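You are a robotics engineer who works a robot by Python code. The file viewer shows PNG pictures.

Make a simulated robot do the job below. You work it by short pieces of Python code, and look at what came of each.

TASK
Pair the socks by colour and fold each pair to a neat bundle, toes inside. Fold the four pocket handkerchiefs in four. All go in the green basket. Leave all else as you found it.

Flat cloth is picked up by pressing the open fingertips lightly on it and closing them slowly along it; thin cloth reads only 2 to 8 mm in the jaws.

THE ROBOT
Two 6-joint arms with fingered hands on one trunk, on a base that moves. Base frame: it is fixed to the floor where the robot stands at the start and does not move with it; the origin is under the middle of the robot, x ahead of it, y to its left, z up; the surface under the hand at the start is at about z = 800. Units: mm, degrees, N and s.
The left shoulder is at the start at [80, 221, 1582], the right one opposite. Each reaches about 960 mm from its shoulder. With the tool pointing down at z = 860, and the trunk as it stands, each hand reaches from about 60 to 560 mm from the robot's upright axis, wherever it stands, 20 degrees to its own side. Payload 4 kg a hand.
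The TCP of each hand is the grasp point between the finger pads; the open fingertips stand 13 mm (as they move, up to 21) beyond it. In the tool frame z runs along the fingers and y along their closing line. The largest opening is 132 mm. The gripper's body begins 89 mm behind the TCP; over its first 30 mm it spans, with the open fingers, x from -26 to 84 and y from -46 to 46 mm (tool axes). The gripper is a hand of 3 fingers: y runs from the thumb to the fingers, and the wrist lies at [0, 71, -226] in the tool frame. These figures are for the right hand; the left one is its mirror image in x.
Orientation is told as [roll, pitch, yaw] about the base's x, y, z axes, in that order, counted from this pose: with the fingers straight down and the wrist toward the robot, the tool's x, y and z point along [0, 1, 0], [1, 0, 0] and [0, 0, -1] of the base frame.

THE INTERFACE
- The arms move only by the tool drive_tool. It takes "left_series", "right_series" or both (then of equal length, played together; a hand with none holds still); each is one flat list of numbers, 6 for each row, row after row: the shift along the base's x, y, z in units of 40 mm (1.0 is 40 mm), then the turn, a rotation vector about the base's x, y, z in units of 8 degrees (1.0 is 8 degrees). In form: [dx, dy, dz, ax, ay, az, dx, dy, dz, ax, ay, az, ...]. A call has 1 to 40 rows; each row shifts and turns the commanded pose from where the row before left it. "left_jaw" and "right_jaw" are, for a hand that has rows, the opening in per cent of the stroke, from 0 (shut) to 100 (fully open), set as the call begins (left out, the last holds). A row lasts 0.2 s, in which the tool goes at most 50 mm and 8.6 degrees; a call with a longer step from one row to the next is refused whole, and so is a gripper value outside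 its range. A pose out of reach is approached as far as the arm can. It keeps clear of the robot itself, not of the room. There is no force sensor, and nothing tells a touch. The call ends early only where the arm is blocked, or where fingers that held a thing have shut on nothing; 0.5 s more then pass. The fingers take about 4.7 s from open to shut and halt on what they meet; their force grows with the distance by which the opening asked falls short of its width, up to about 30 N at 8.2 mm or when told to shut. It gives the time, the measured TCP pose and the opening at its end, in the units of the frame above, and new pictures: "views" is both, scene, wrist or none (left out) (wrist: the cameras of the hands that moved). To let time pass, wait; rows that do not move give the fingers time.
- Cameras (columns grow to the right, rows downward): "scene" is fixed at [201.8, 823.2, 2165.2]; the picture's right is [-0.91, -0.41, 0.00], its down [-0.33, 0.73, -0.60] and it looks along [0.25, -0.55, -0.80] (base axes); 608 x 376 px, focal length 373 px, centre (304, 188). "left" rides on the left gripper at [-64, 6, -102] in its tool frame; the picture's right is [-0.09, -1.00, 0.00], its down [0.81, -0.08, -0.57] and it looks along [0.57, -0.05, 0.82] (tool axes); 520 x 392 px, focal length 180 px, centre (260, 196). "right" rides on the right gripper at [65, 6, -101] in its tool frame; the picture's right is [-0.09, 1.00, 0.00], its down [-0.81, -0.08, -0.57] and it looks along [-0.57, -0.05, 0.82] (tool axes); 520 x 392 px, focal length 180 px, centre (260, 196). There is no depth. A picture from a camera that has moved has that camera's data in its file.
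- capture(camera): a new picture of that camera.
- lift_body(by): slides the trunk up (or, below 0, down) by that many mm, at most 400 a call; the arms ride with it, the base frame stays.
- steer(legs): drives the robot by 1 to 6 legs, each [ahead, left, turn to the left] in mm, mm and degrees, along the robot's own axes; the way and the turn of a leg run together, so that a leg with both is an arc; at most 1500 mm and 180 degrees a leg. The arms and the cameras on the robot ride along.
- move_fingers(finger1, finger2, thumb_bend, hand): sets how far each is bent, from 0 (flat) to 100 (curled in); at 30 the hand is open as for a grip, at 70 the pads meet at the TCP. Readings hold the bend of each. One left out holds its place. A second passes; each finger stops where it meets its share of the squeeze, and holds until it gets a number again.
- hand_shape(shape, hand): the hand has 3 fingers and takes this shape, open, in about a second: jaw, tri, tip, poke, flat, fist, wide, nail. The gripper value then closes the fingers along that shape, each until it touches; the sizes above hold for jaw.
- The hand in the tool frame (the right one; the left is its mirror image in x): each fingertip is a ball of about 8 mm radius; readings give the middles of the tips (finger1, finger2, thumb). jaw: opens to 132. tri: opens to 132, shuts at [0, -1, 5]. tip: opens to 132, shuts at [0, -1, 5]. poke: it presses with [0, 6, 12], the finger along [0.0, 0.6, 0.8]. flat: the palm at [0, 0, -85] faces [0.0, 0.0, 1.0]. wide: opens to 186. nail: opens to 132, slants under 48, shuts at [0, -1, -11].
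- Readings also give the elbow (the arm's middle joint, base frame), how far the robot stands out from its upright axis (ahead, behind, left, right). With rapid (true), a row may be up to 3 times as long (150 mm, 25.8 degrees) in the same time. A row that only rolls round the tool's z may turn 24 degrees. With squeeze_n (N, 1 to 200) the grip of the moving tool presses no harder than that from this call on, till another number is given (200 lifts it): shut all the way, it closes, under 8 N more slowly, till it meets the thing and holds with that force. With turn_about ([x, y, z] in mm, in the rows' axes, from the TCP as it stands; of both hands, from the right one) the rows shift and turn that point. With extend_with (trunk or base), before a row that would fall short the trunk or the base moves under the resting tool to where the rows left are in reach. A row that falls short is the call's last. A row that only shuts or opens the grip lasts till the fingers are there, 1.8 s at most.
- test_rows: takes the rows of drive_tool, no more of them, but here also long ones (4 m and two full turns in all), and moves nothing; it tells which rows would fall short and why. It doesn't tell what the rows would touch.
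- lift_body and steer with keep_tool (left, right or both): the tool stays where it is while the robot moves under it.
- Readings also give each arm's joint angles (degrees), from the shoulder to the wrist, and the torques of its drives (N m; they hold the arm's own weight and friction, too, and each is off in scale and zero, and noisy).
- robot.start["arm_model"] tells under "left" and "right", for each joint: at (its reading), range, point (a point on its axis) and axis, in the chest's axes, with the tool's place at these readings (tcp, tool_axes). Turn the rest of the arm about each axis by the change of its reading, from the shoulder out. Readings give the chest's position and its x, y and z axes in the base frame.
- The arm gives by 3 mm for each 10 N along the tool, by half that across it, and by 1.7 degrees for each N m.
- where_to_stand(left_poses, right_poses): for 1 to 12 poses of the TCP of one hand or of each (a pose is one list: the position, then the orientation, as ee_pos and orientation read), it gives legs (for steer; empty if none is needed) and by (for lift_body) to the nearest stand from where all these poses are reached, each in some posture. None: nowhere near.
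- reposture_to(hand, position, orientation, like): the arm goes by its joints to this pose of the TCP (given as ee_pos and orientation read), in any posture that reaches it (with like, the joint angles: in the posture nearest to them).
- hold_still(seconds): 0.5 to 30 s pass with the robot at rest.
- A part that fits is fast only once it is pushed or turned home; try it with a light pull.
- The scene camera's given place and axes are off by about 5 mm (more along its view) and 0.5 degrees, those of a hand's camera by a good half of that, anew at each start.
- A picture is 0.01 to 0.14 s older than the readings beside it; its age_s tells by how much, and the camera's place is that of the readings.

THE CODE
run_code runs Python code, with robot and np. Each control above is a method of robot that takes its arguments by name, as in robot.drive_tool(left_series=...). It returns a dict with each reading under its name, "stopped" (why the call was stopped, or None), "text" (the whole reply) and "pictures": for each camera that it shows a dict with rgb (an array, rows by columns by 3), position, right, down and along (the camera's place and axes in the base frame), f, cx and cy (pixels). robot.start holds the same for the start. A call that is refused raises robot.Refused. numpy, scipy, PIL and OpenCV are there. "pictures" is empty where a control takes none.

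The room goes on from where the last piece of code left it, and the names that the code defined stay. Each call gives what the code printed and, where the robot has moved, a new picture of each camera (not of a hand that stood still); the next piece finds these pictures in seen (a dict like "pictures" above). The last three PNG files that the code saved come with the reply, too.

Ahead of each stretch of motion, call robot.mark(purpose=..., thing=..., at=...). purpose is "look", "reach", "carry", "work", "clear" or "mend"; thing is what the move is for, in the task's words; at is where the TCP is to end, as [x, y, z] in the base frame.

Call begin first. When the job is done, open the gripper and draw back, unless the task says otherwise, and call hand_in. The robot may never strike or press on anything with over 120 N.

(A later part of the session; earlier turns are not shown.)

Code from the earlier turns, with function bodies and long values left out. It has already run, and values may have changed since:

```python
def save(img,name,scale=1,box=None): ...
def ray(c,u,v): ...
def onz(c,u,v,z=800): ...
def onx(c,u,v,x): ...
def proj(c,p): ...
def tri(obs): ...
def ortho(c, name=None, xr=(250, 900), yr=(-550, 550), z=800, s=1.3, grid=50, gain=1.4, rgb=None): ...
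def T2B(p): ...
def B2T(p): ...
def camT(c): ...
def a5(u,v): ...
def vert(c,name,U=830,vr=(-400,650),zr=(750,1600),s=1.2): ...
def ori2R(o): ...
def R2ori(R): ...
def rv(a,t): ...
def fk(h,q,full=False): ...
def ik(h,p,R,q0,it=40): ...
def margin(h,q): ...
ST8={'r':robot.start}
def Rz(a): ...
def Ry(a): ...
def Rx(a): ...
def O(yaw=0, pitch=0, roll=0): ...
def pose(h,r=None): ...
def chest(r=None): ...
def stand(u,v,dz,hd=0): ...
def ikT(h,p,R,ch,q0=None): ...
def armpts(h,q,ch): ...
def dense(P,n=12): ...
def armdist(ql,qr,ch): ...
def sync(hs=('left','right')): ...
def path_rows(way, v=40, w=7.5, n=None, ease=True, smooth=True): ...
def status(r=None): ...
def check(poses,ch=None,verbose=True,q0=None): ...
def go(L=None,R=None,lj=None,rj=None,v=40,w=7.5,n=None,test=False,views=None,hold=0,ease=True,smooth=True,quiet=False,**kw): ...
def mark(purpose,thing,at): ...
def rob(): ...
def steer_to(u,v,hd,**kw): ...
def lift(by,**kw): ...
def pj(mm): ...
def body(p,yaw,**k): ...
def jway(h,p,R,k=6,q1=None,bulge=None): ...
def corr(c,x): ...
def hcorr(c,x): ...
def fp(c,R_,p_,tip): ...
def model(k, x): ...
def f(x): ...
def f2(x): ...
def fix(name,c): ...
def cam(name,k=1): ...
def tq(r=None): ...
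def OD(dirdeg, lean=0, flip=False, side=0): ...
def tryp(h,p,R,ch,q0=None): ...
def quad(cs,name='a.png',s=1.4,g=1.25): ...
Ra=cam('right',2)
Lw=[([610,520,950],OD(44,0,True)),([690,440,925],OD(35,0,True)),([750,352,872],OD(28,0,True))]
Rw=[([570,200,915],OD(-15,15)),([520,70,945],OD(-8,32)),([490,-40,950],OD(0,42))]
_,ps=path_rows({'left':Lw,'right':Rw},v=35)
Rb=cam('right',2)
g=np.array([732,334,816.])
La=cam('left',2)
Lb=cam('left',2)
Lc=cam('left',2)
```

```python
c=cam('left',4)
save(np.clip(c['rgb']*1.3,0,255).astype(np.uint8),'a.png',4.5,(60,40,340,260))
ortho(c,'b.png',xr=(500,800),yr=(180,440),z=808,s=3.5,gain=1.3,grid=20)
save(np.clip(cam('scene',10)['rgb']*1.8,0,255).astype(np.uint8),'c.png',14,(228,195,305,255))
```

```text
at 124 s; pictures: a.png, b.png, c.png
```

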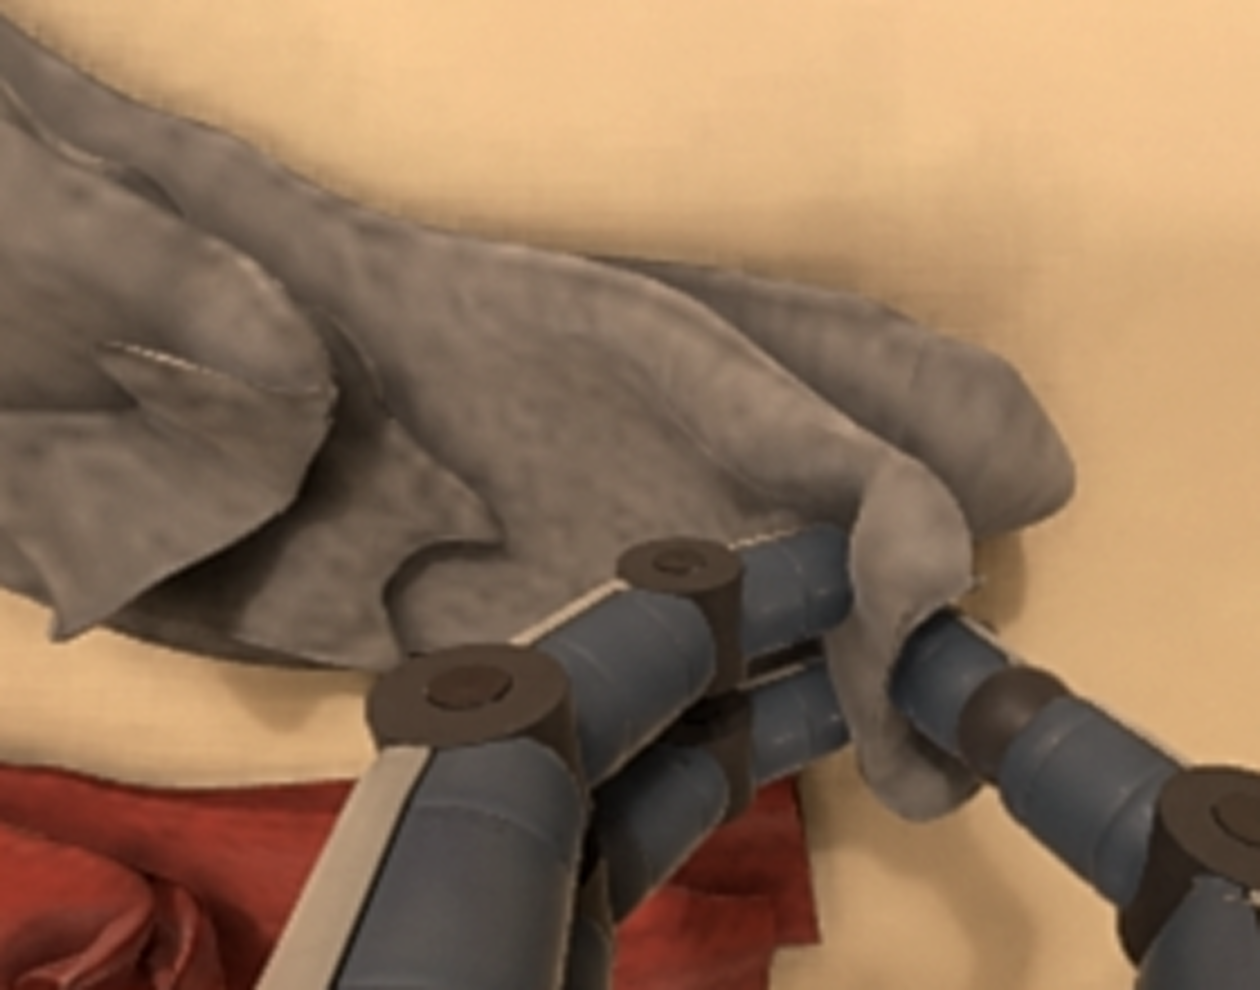

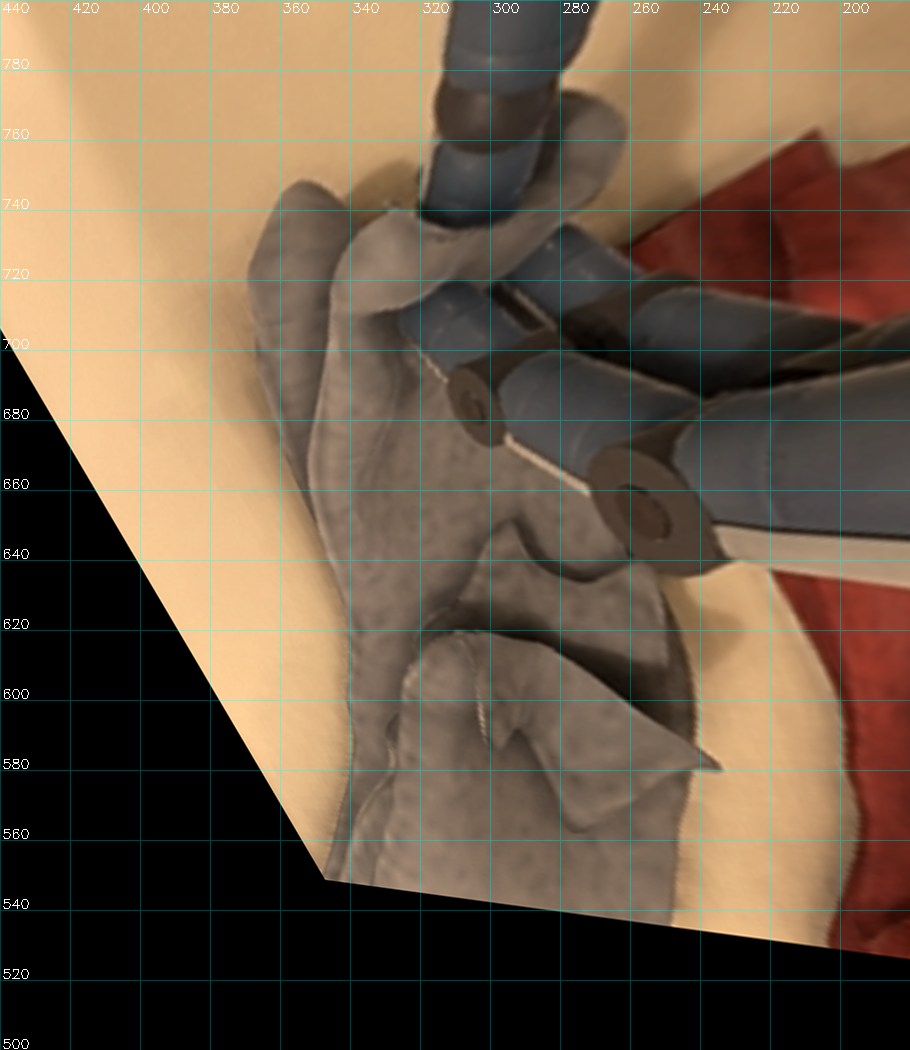

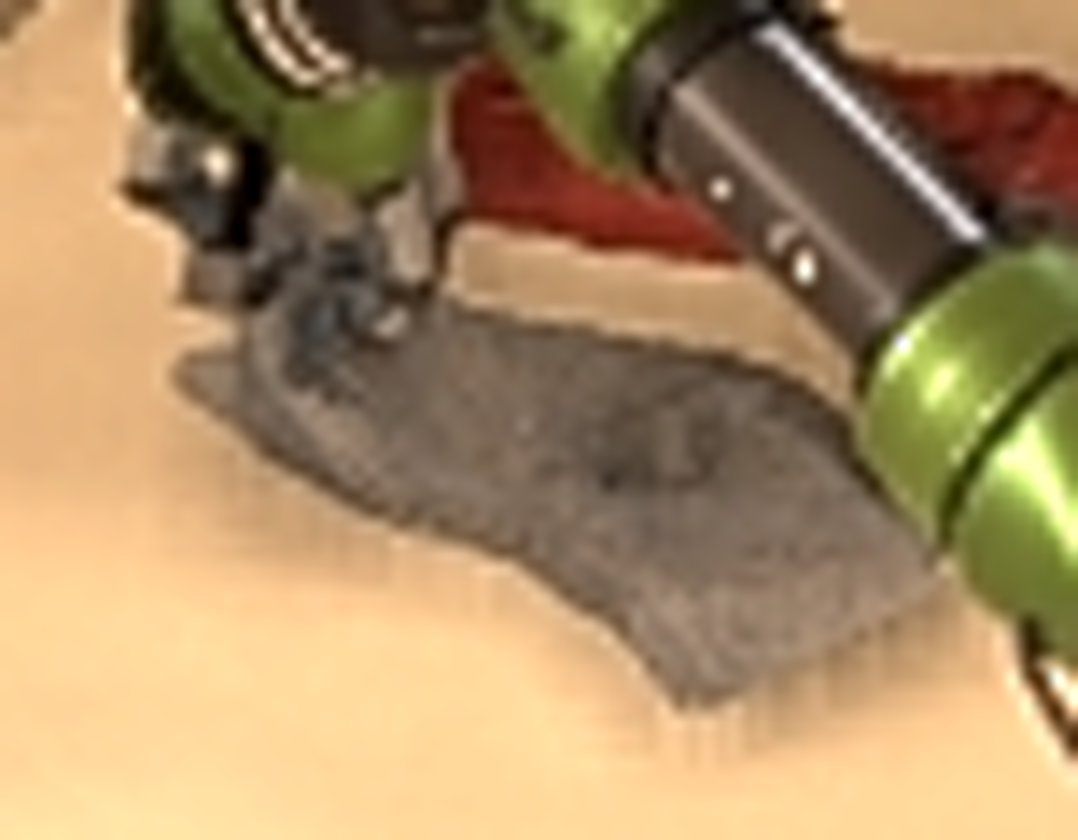

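```python
Lw=[([680,312,888],OD(19,14,True)),([638,300,897],OD(13,22,True)),([592,292,876],OD(7,30,True)),([552,288,842],OD(2,36,True))]
ps=go(Lw,test=True,v=18)
q=np.array(ST8['r']['left_joint angles']);ch=chest()
for p,R in ps['left']:
    q,e=ikT('left',p,R,ch,q);print(q.round(),round(e,1))
```

```text
check rows 12 err {'left': np.float64(0.0)} margin {'left': 38} armdist 295 {'left': [-47, -28, 0, 93, -95, -46, -69]}
every row is in reach
left fingertips at the last pose, as now bent (base frame): [[602.0, 162.0, 830.0], [597.0, 138.0, 831.0], [612.0, 148.0, 842.0]]
[ -18.    0.    0.   88.  -36.  -53. -127.] 0.0
[ -20.   -3.    0.   92.  -39.  -53. -126.] 0.0
[ -22.   -7.    0.   96.  -42.  -51. -124.] 0.0
[ -25.  -10.    0.   99.  -46.  -49. -121.] 0.0
[ -28.  -14.    0.  102.  -51.  -47. -118.] 0.0
[ -30.  -18.    0.  103.  -56.  -45. -112.] 0.0
[ -33.  -21.    0.  103.  -63.  -43. -105.] 0.0
[-36. -23.   0. 102. -71. -42. -97.] 0.0
[-39. -25.   0. 100. -78. -42. -89.] 0.0
[-42. -26.   0.  98. -85. -43. -81.] 0.0
[-45. -27.   0.  95. -92. -45. -73.] 0.0
[-47. -28.   0.  93. -95. -46. -69.] 0.0
at 124 s; pictures: scene
```

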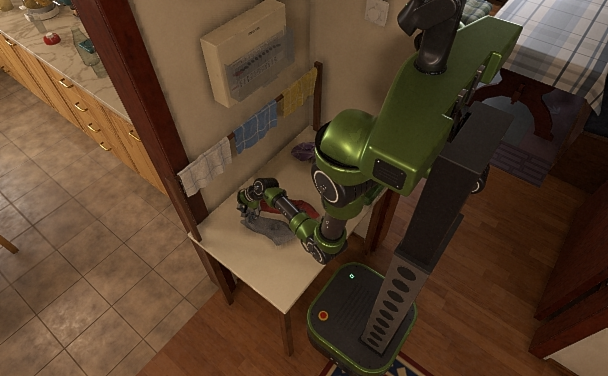

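```python
go(Lw,v=18);tq()
c=cam('left',4)
save(np.clip(c['rgb']*1.3,0,255).astype(np.uint8),'a.png',3,(80,30,440,330))
ortho(c,'b.png',xr=(470,750),yr=(140,400),z=820,s=3.5,gain=1.3,grid=20)
save(np.clip(cam('scene',10)['rgb']*1.8,0,255).astype(np.uint8),'c.png',10,(228,180,335,265))
```

```text
t 126.8 stopped None
  left [551.9 287.8 841.2] err [-0.1 -0.2 -0.8] rot err 0.3 w 0.0 bend [68.0, 70.0, 70.0] q [-44, -29, 0, 93, -98, -44, -66]
  right [490.6 -38.8 948.6] err [ 0.6  1.2 -1.4] rot err 0.3 w 50.9 bend [55.0, 55.0, 54.0] q [-10, -40, 0, 131, -1, -88, 11]
    left tq [-1.96, -2.45, 0.12, 6.43, -0.67, -0.44, 0.09] tips [[-12.5, 11.0, 5.5], [12.1, 9.5, 4.2], [-0.3, -6.3, 4.4]]
    right tq [0.32, -4.03, -0.05, 5.69, -0.04, 0.11, -0.02] tips [[12.1, 33.1, 4.8], [-12.3, 32.9, 5.4], [-0.1, -34.3, 4.0]]
at 128 s; pictures: scene, left, a.png, b.png, c.png
```

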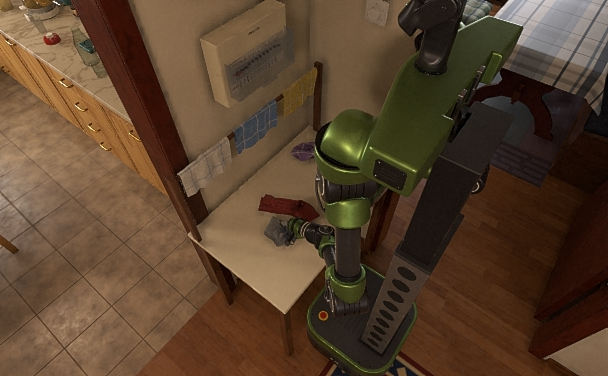

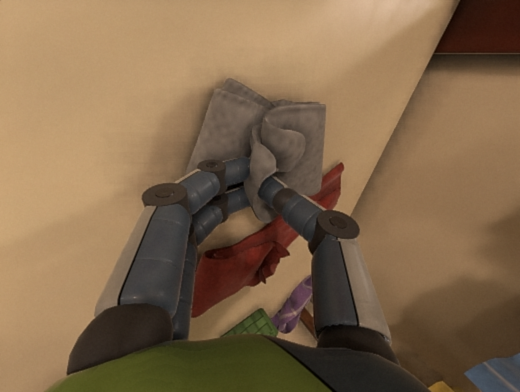

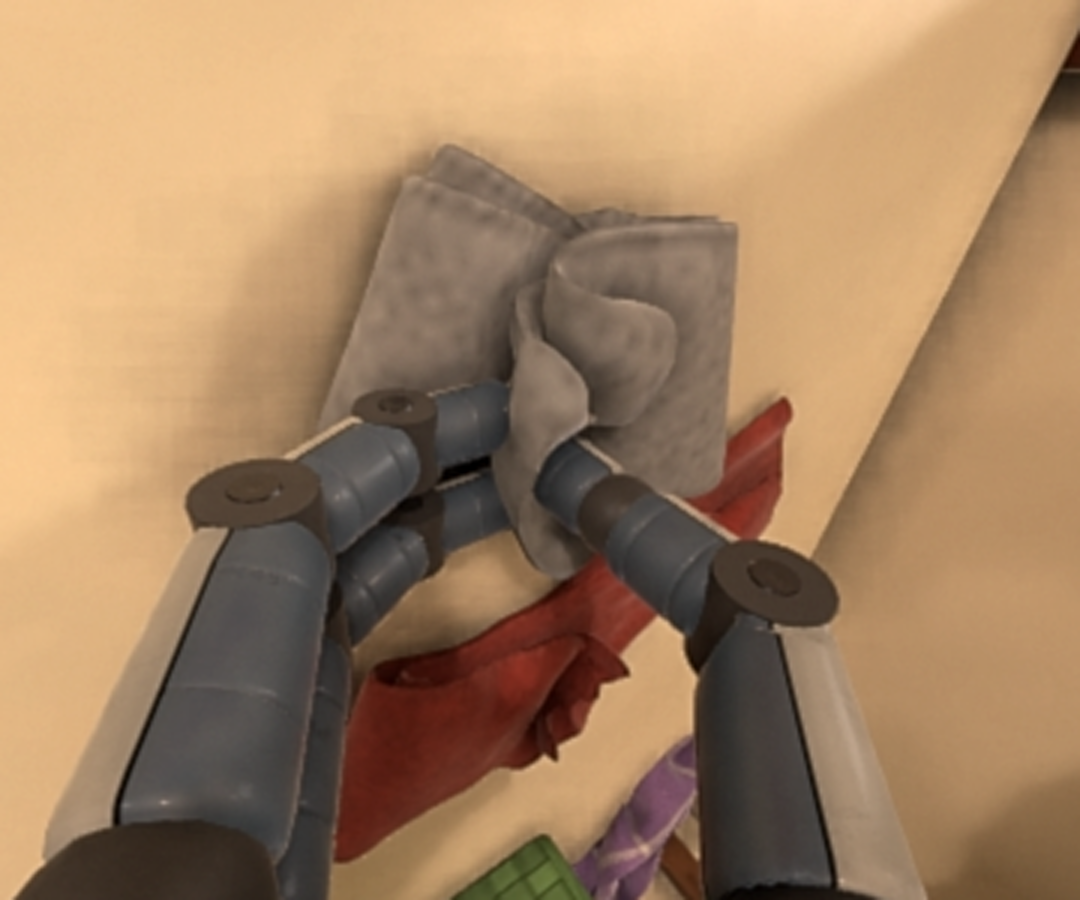

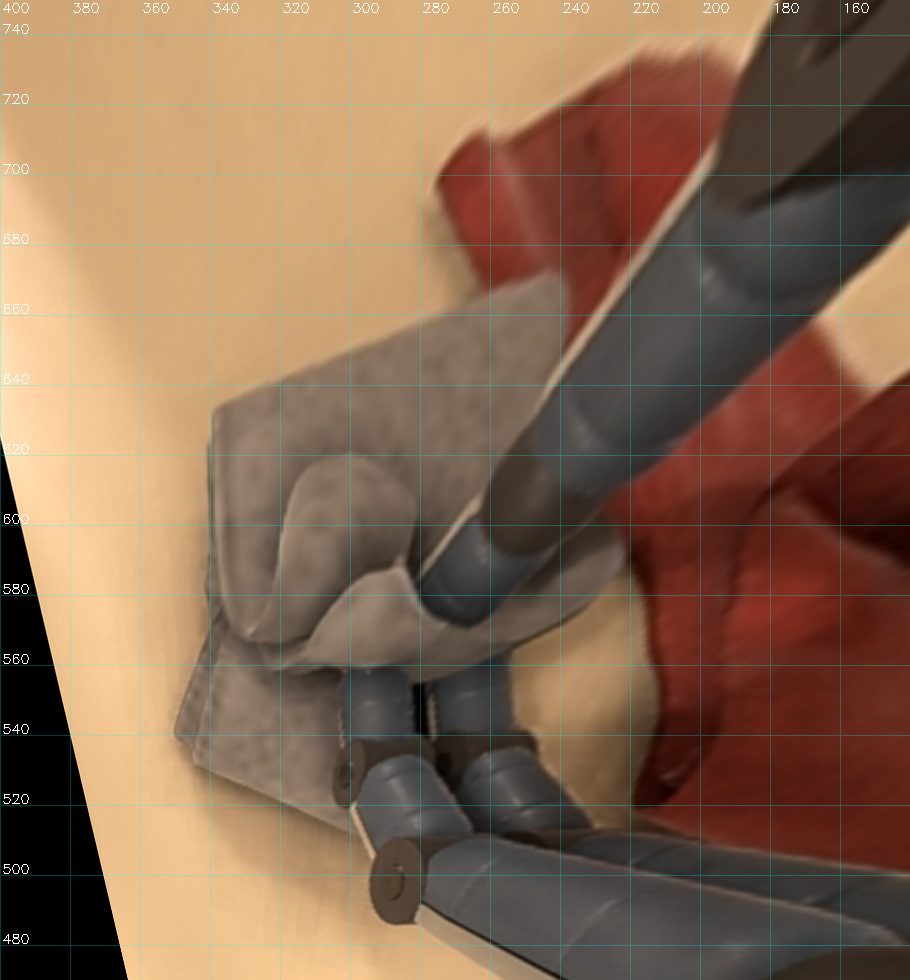

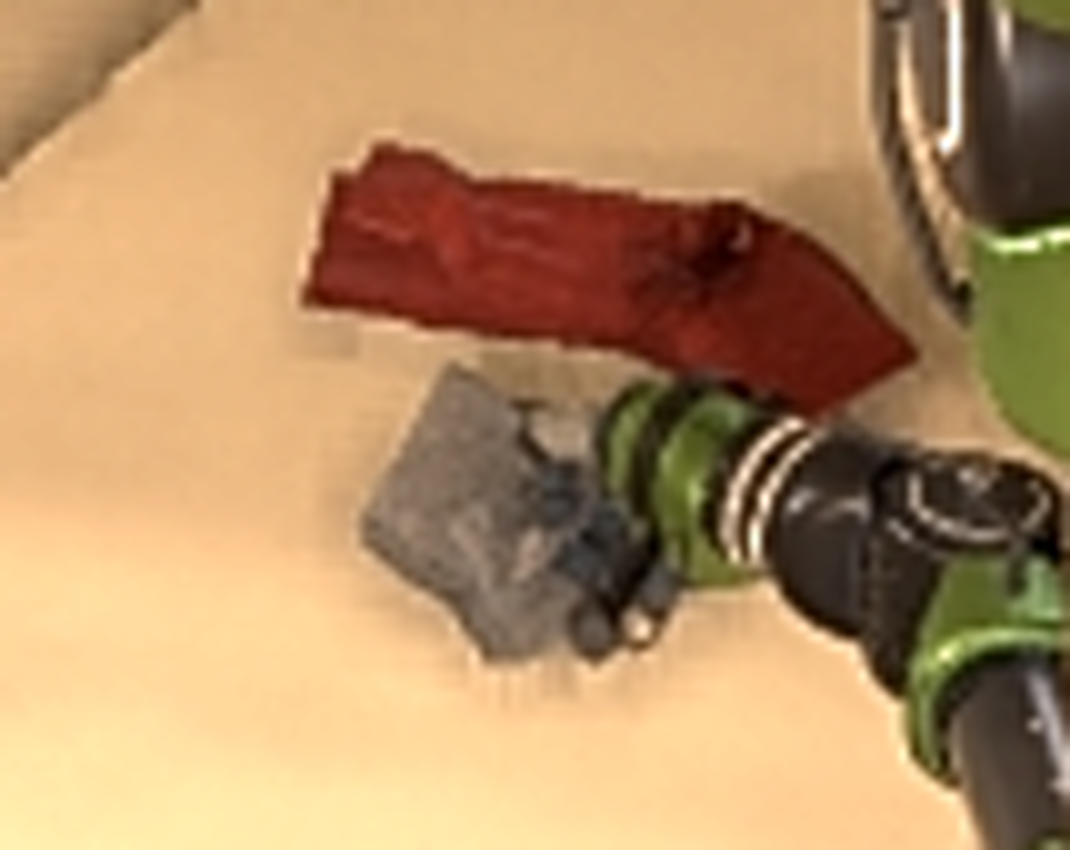

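```python
go([([538,288,838],OD(0,40,True))],v=10,quiet=True)
mark('clear','grey bundle',[540,288,900])
go([([535,288,840],None)],lj=pj(18),n=1,hold=3,quiet=True)
go([([515,288,858],None),([540,285,905],OD(5,28,True))],v=20,quiet=True)
c1=cam('left',3)
mark('reach','red socks\' cuffs',[728,205,816])
Lw=[([640,255,915],OD(17,10,True)),([735,215,868],OD(27,0,True))]
_,ps=path_rows({'left':Lw},v=35);check(ps)
go(Lw,v=35,lj=pj(30))
c=cam('left',4);quad([c1,c])
ortho(c,'b.png',xr=(560,810),yr=(60,330),z=806,s=3.5,gain=1.3,grid=20)
ortho(c1,'c.png',xr=(460,720),yr=(80,400),z=820,s=3,gain=1.3,grid=20)
```

```text
check rows 8 err {'left': np.float64(0.2)} margin {'left': 36} armdist 277 {'left': [-28, 15, 0, 71, -36, -64, -117]}
t 135.5 stopped None
  left [734.3 215.7 866.4] err [-0.7  0.7 -1.6] rot err 0.2 w 30.0 bend [61.0, 61.0, 61.0] q [-27, 13, 0, 74, -35, -63, -118]
  right [490.1 -38.8 948.9] err [ 0.1  1.2 -1.1] rot err 0.3 w 50.9 bend [55.0, 55.0, 54.0] q [-10, -41, 0, 131, -1, -88, 11]
at 135 s; pictures: scene, left, a.png, b.png, c.png
```

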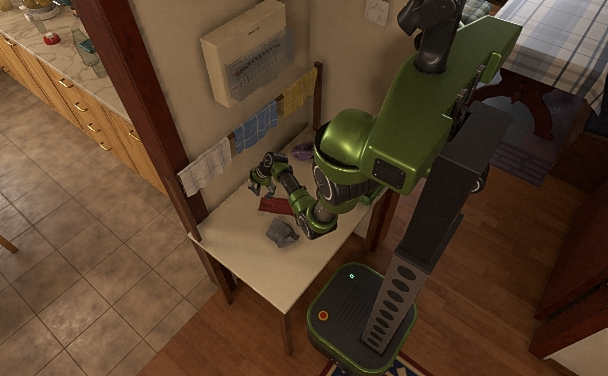

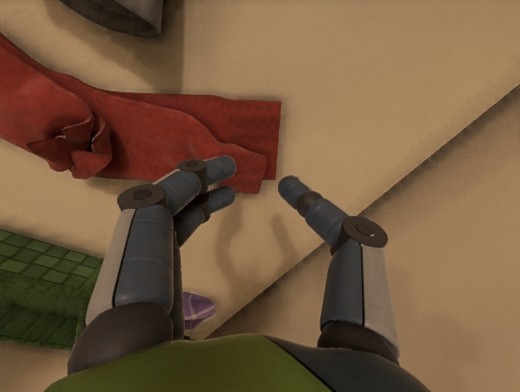

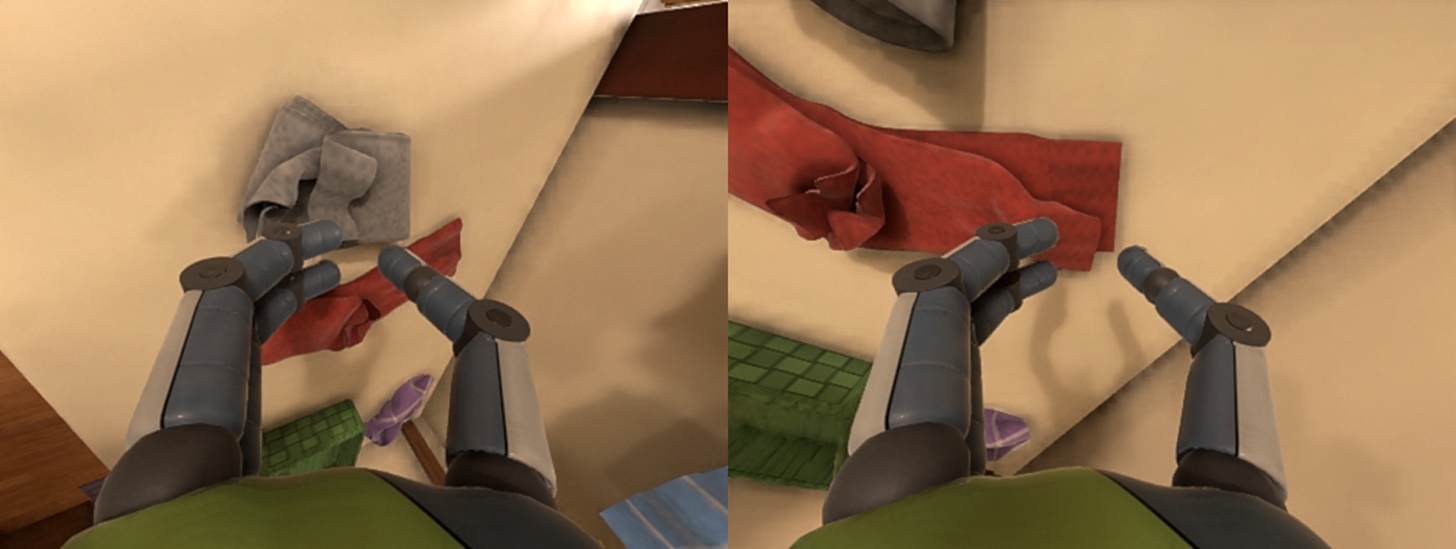

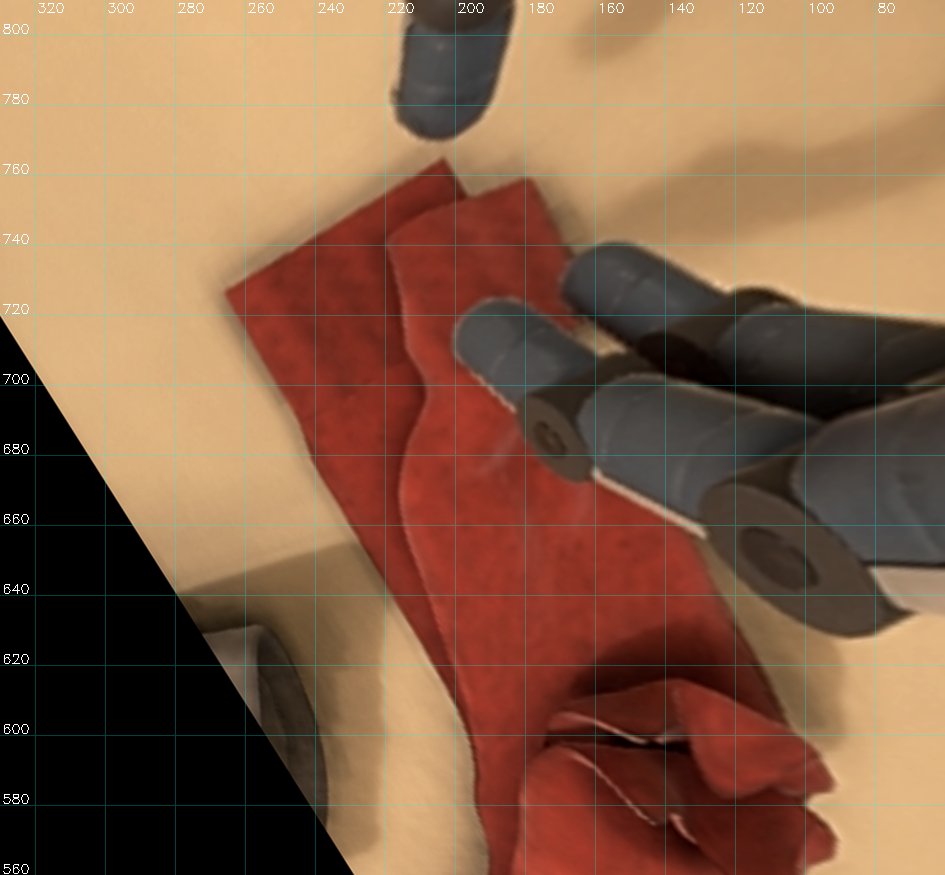

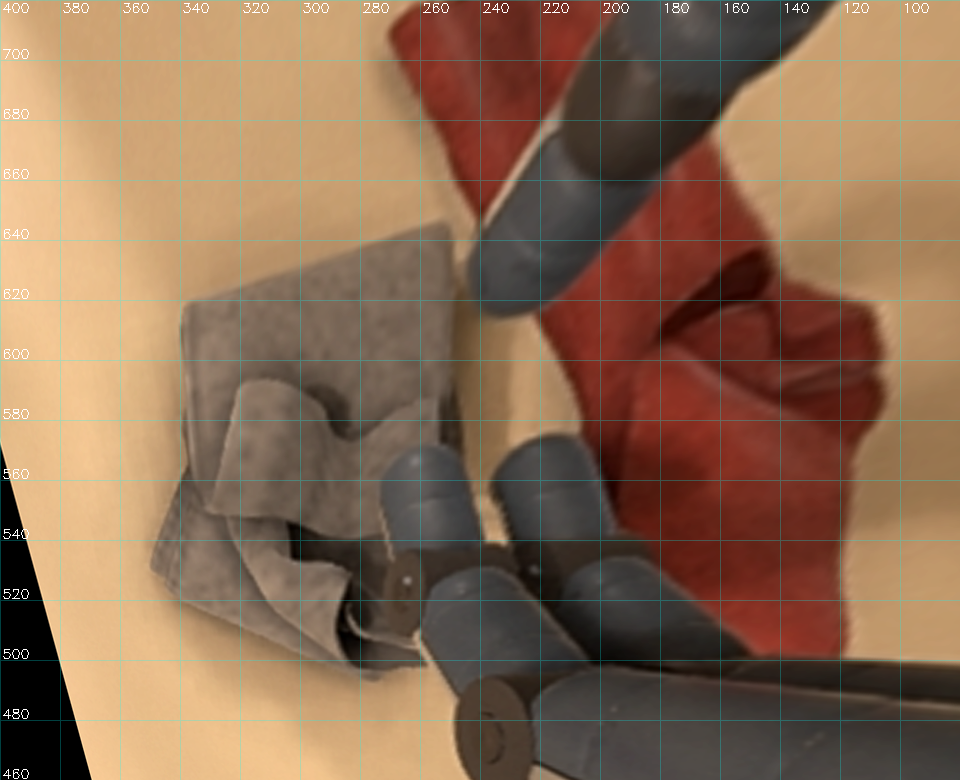

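```python
g=np.array([727,201,816.5])
go([(g+[1,1,22],OD(27,0,True))],v=25,quiet=True)
go([(g,None)],v=6,ease=False);tq()
La=cam('left',2)
go([(None,None)],lj=0,n=1,hold=7);tq()
Lb=cam('left',2)
mark('work','red socks\' cuffs',[535,156,840])
go([(g+[-18,-8,45],OD(24,6,True))],v=15,quiet=True)
Lc=cam('left',3);quad([La,Lb])
save(np.clip(Lc['rgb']*1.4,0,255).astype(np.uint8),'b.png',4,(60,40,340,260))
ortho(Lc,'c.png',xr=(500,800),yr=(60,320),z=808,s=3,gain=1.3,grid=20)
```

```text
t 138.6 stopped None
  left [727.2 201.2 818. ] err [0.2 0.2 1.5] rot err 0.1 w 30.0 bend [62.0, 62.0, 61.0] q [-28, 15, 0, 62, -38, -57, -110]
  right [490.1 -38.8 948.7] err [ 0.1  1.2 -1.3] rot err 0.3 w 50.9 bend [55.0, 55.0, 54.0] q [-10, -40, 0, 131, -1, -88, 11]
    left tq [-1.23, 10.83, 0.08, 5.04, 0.0, 0.24, 0.19] tips [[-12.5, 22.5, 5.2], [12.0, 22.9, 4.8], [-0.3, -23.6, 3.8]]
    right tq [0.81, -3.79, -0.07, 5.55, 0.02, 0.03, -0.08] tips [[12.1, 33.1, 4.8], [-12.3, 32.9, 5.4], [-0.1, -34.3, 4.0]]
t 143.5 stopped None
  left [727.6 200.  818.1] err [ 0.6 -1.   1.6] rot err 0.1 w 0.0 bend [71.0, 70.0, 70.0] q [-29, 15, 0, 62, -38, -57, -110]
  right [490.2 -39.  948.8] err [ 0.2  1.  -1.2] rot err 0.3 w 50.9 bend [55.0, 55.0, 54.0] q [-10, -40, 0, 131, -1, -88, 11]
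    left tq [-0.67, 10.05, 0.15, 4.89, -0.42, 0.05, 0.03] tips [[-13.3, 5.6, 5.2], [11.8, 8.5, 4.7], [-0.5, -5.2, 4.1]]
    right tq [0.35, -4.02, 0.22, 5.73, -0.04, 0.1, -0.02] tips [[12.1, 33.1, 4.8], [-12.3, 32.9, 5.4], [-0.1, -34.3, 4.0]]
at 148 s; pictures: scene, left, a.png, b.png, c.png
```

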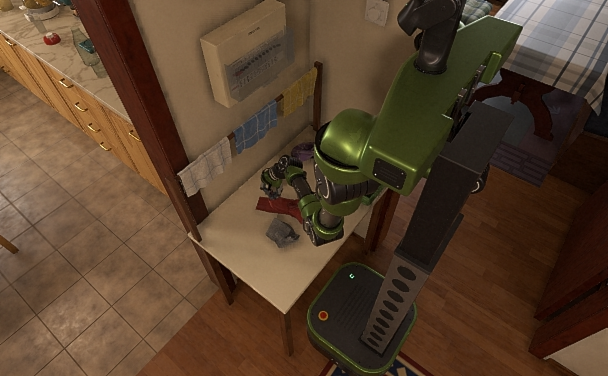

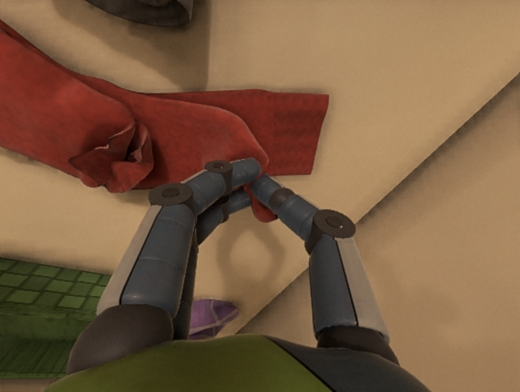

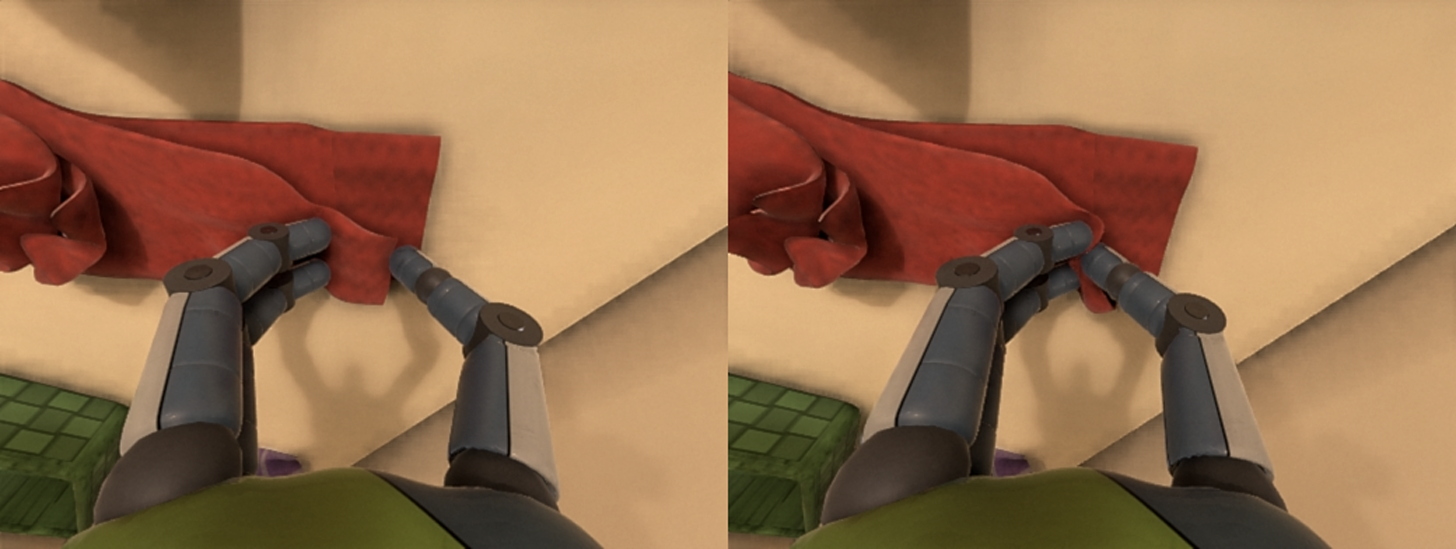

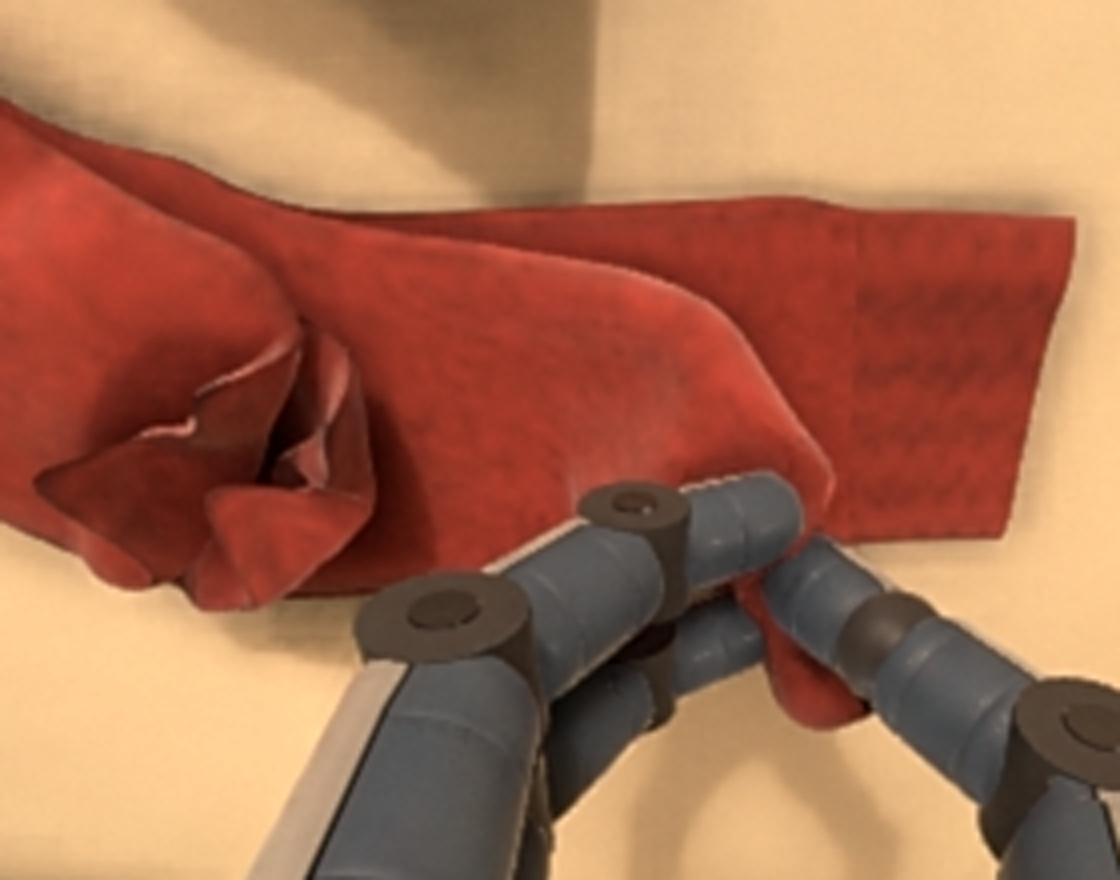

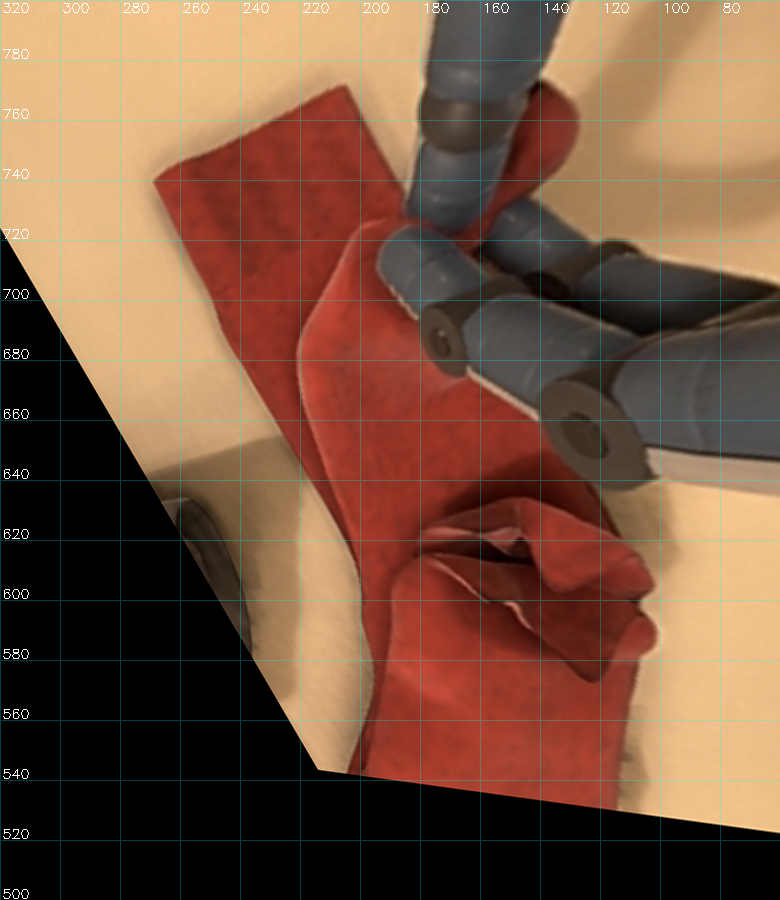

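```python
Lw=[([675,180,888],OD(20,12,True)),([635,166,897],OD(14,20,True)),([590,156,876],OD(8,28,True)),([548,152,838],OD(3,34,True))]
_,ps=path_rows({'left':Lw},v=18);check(ps)
go(Lw,v=18)
c1=cam('left',3)
go([([543,152,838],None)],lj=pj(18),n=1,hold=3,quiet=True)
go([([525,152,856],None),([550,160,900],OD(8,24,True))],v=20,quiet=True)
c2=cam('left',3)
mark('mend','lower red sock\'s cuff',[738,228,815])
Lw=[([650,200,905],OD(18,10,True)),([738,230,856],OD(27,0,True))]
go(Lw,v=35,lj=pj(18))
c=cam('left',3);quad([c1,c2,c,c])
ortho(c,'b.png',xr=(500,810),yr=(60,330),z=804,s=3,gain=1.3,grid=20)
ortho(c2,'c.png',xr=(460,780),yr=(40,300),z=820,s=3,gain=1.3,grid=20)
```

```text
check rows 12 err {'left': np.float64(0.2)} margin {'left': 40} armdist 158 {'left': [-67, -11, 0, 82, -81, -66, -76]}
t 154.0 stopped None
  left [548.2 152.7 837. ] err [ 0.2  0.7 -1. ] rot err 0.1 w 0.0 bend [71.0, 70.0, 70.0] q [-67, -13, 0, 83, -82, -65, -74]
  right [490.6 -38.9 948.7] err [ 0.6  1.1 -1.3] rot err 0.3 w 50.9 bend [55.0, 55.0, 54.0] q [-10, -40, 0, 131, -1, -88, 11]
t 159.5 stopped None
  left [737.9 230.3 855. ] err [-0.1  0.3 -1. ] rot err 0.2 w 19.8 bend [64.0, 65.0, 64.0] q [-25, 13, 0, 72, -34, -61, -119]
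  right [490.3 -38.9 948.8] err [ 0.3  1.1 -1.2] rot err 0.3 w 50.9 bend [55.0, 55.0, 54.0] q [-10, -41, 0, 131, -1, -88, 11]
at 159 s; pictures: scene, left, a.png, b.png, c.png
```

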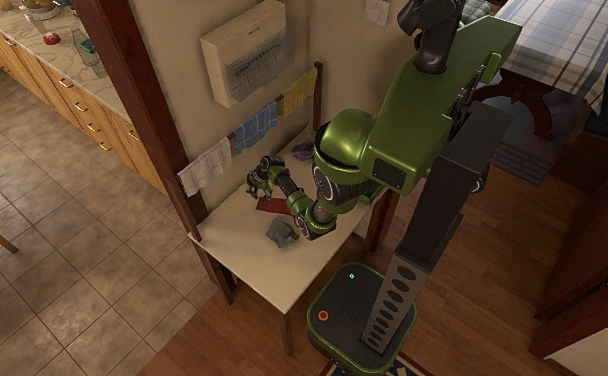

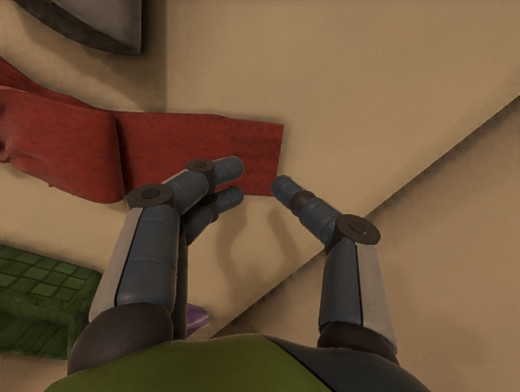

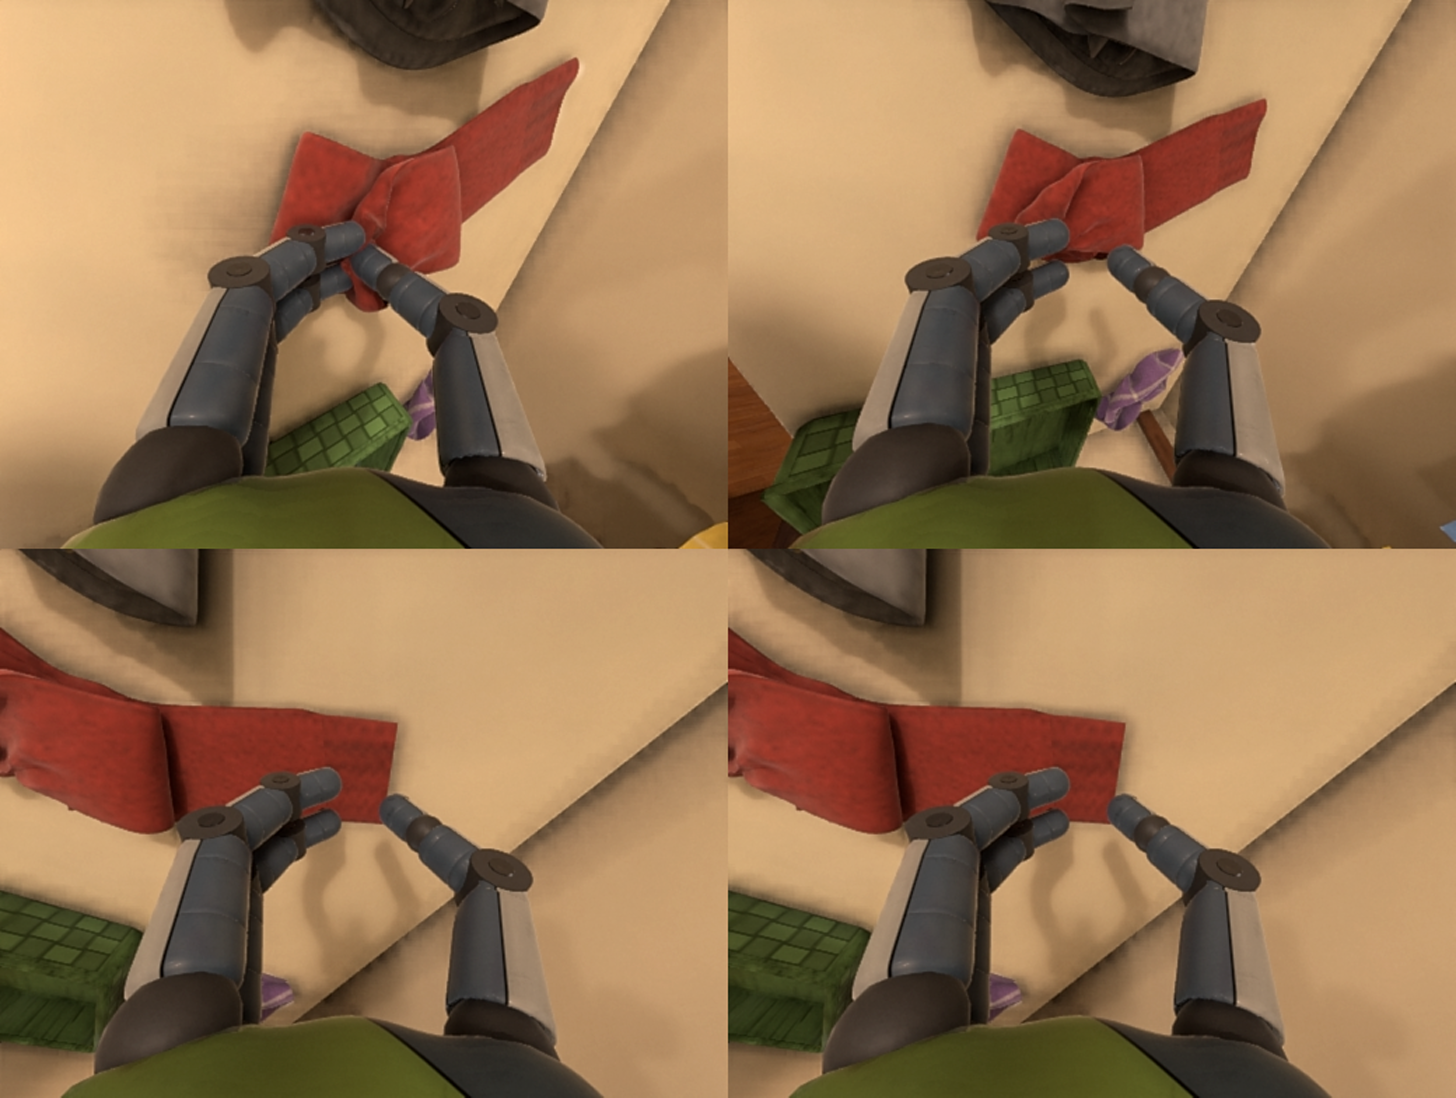

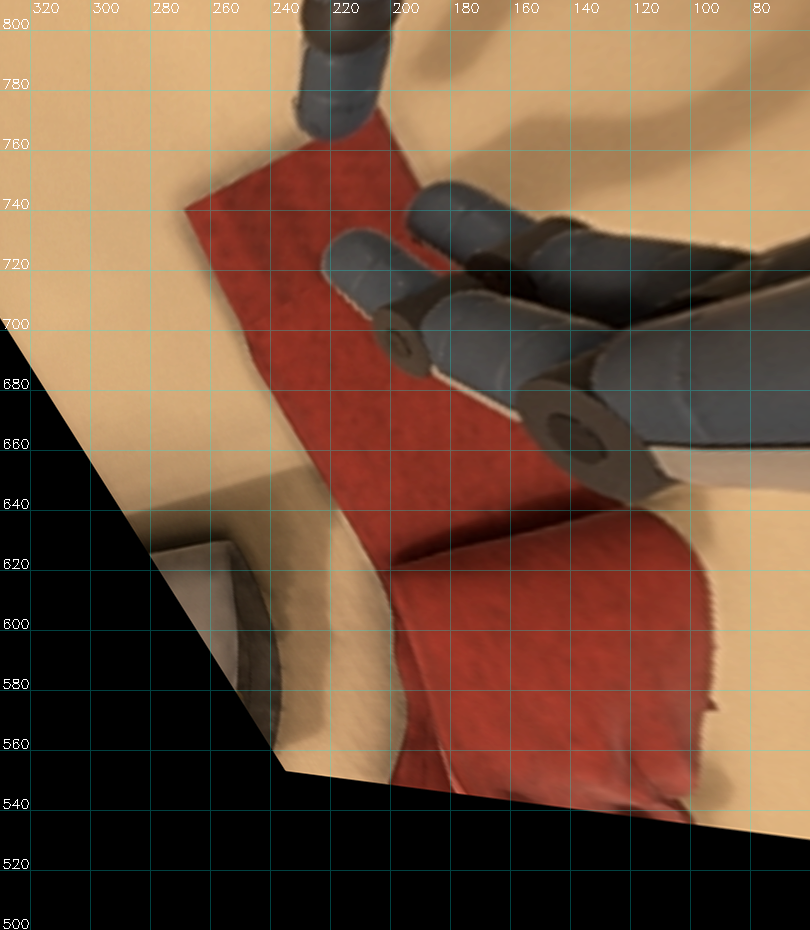

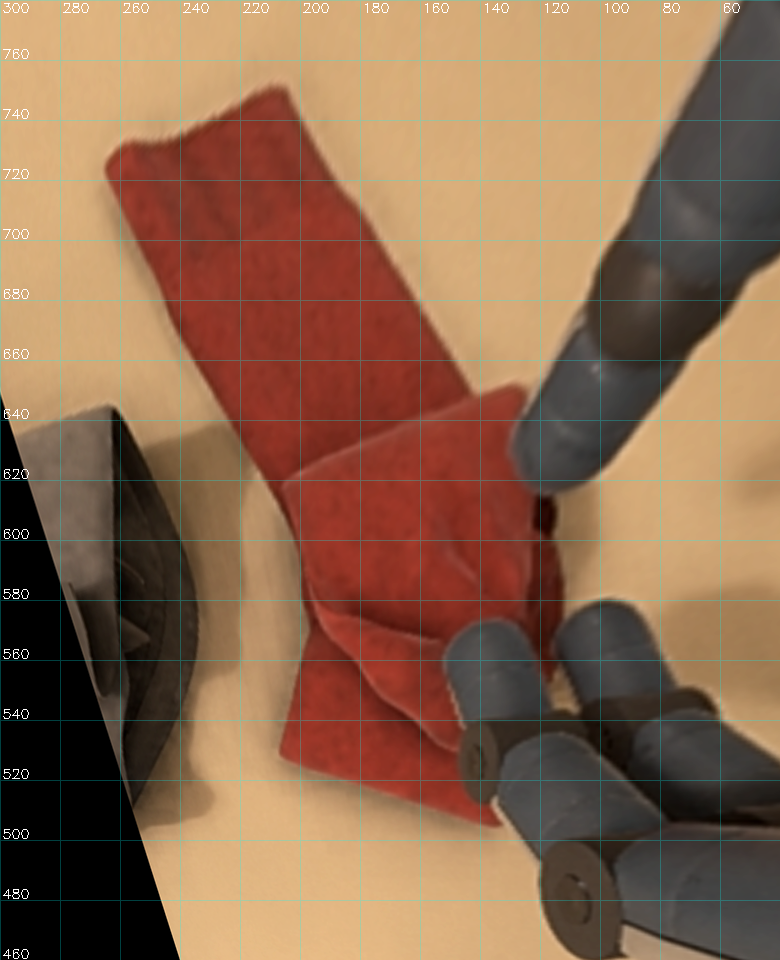

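```python
g=np.array([741,229,815.])
go([(g+[0,0,12],None)],v=25,quiet=True)
go([(g,None)],v=5,ease=False,quiet=True)
go([(None,None)],lj=0,n=1,hold=5);tq()
Lb=cam('left',2)
mark('work','lower red sock\'s cuff',[545,158,842])
go([(g+[-18,-9,45],OD(25,6,True))],v=15,quiet=True)
Lc=cam('left',3);quad([Lb,Lc])
```

```text
t 163.4 stopped None
  left [741.2 229.1 814. ] err [ 0.2  0.1 -1. ] rot err 0.2 w 6.1 bend [73.0, 72.0, 82.0] q [-25, 16, 0, 61, -38, -54, -113]
  right [490.4 -39.1 948.7] err [ 0.4  0.9 -1.3] rot err 0.3 w 50.9 bend [55.0, 55.0, 54.0] q [-10, -40, 0, 131, -1, -88, 11]
    left tq [-1.2, 12.0, 0.12, 6.47, -0.41, 0.14, 0.04] tips [[-10.5, 4.3, 1.8], [12.5, 5.1, 3.1], [0.1, -0.9, -1.9]]
    right tq [0.2, -3.75, -0.09, 5.62, -0.01, 0.07, 0.0] tips [[12.1, 33.1, 4.8], [-12.3, 32.9, 5.4], [-0.1, -34.3, 4.0]]
at 165 s; pictures: scene, left, a.png
```

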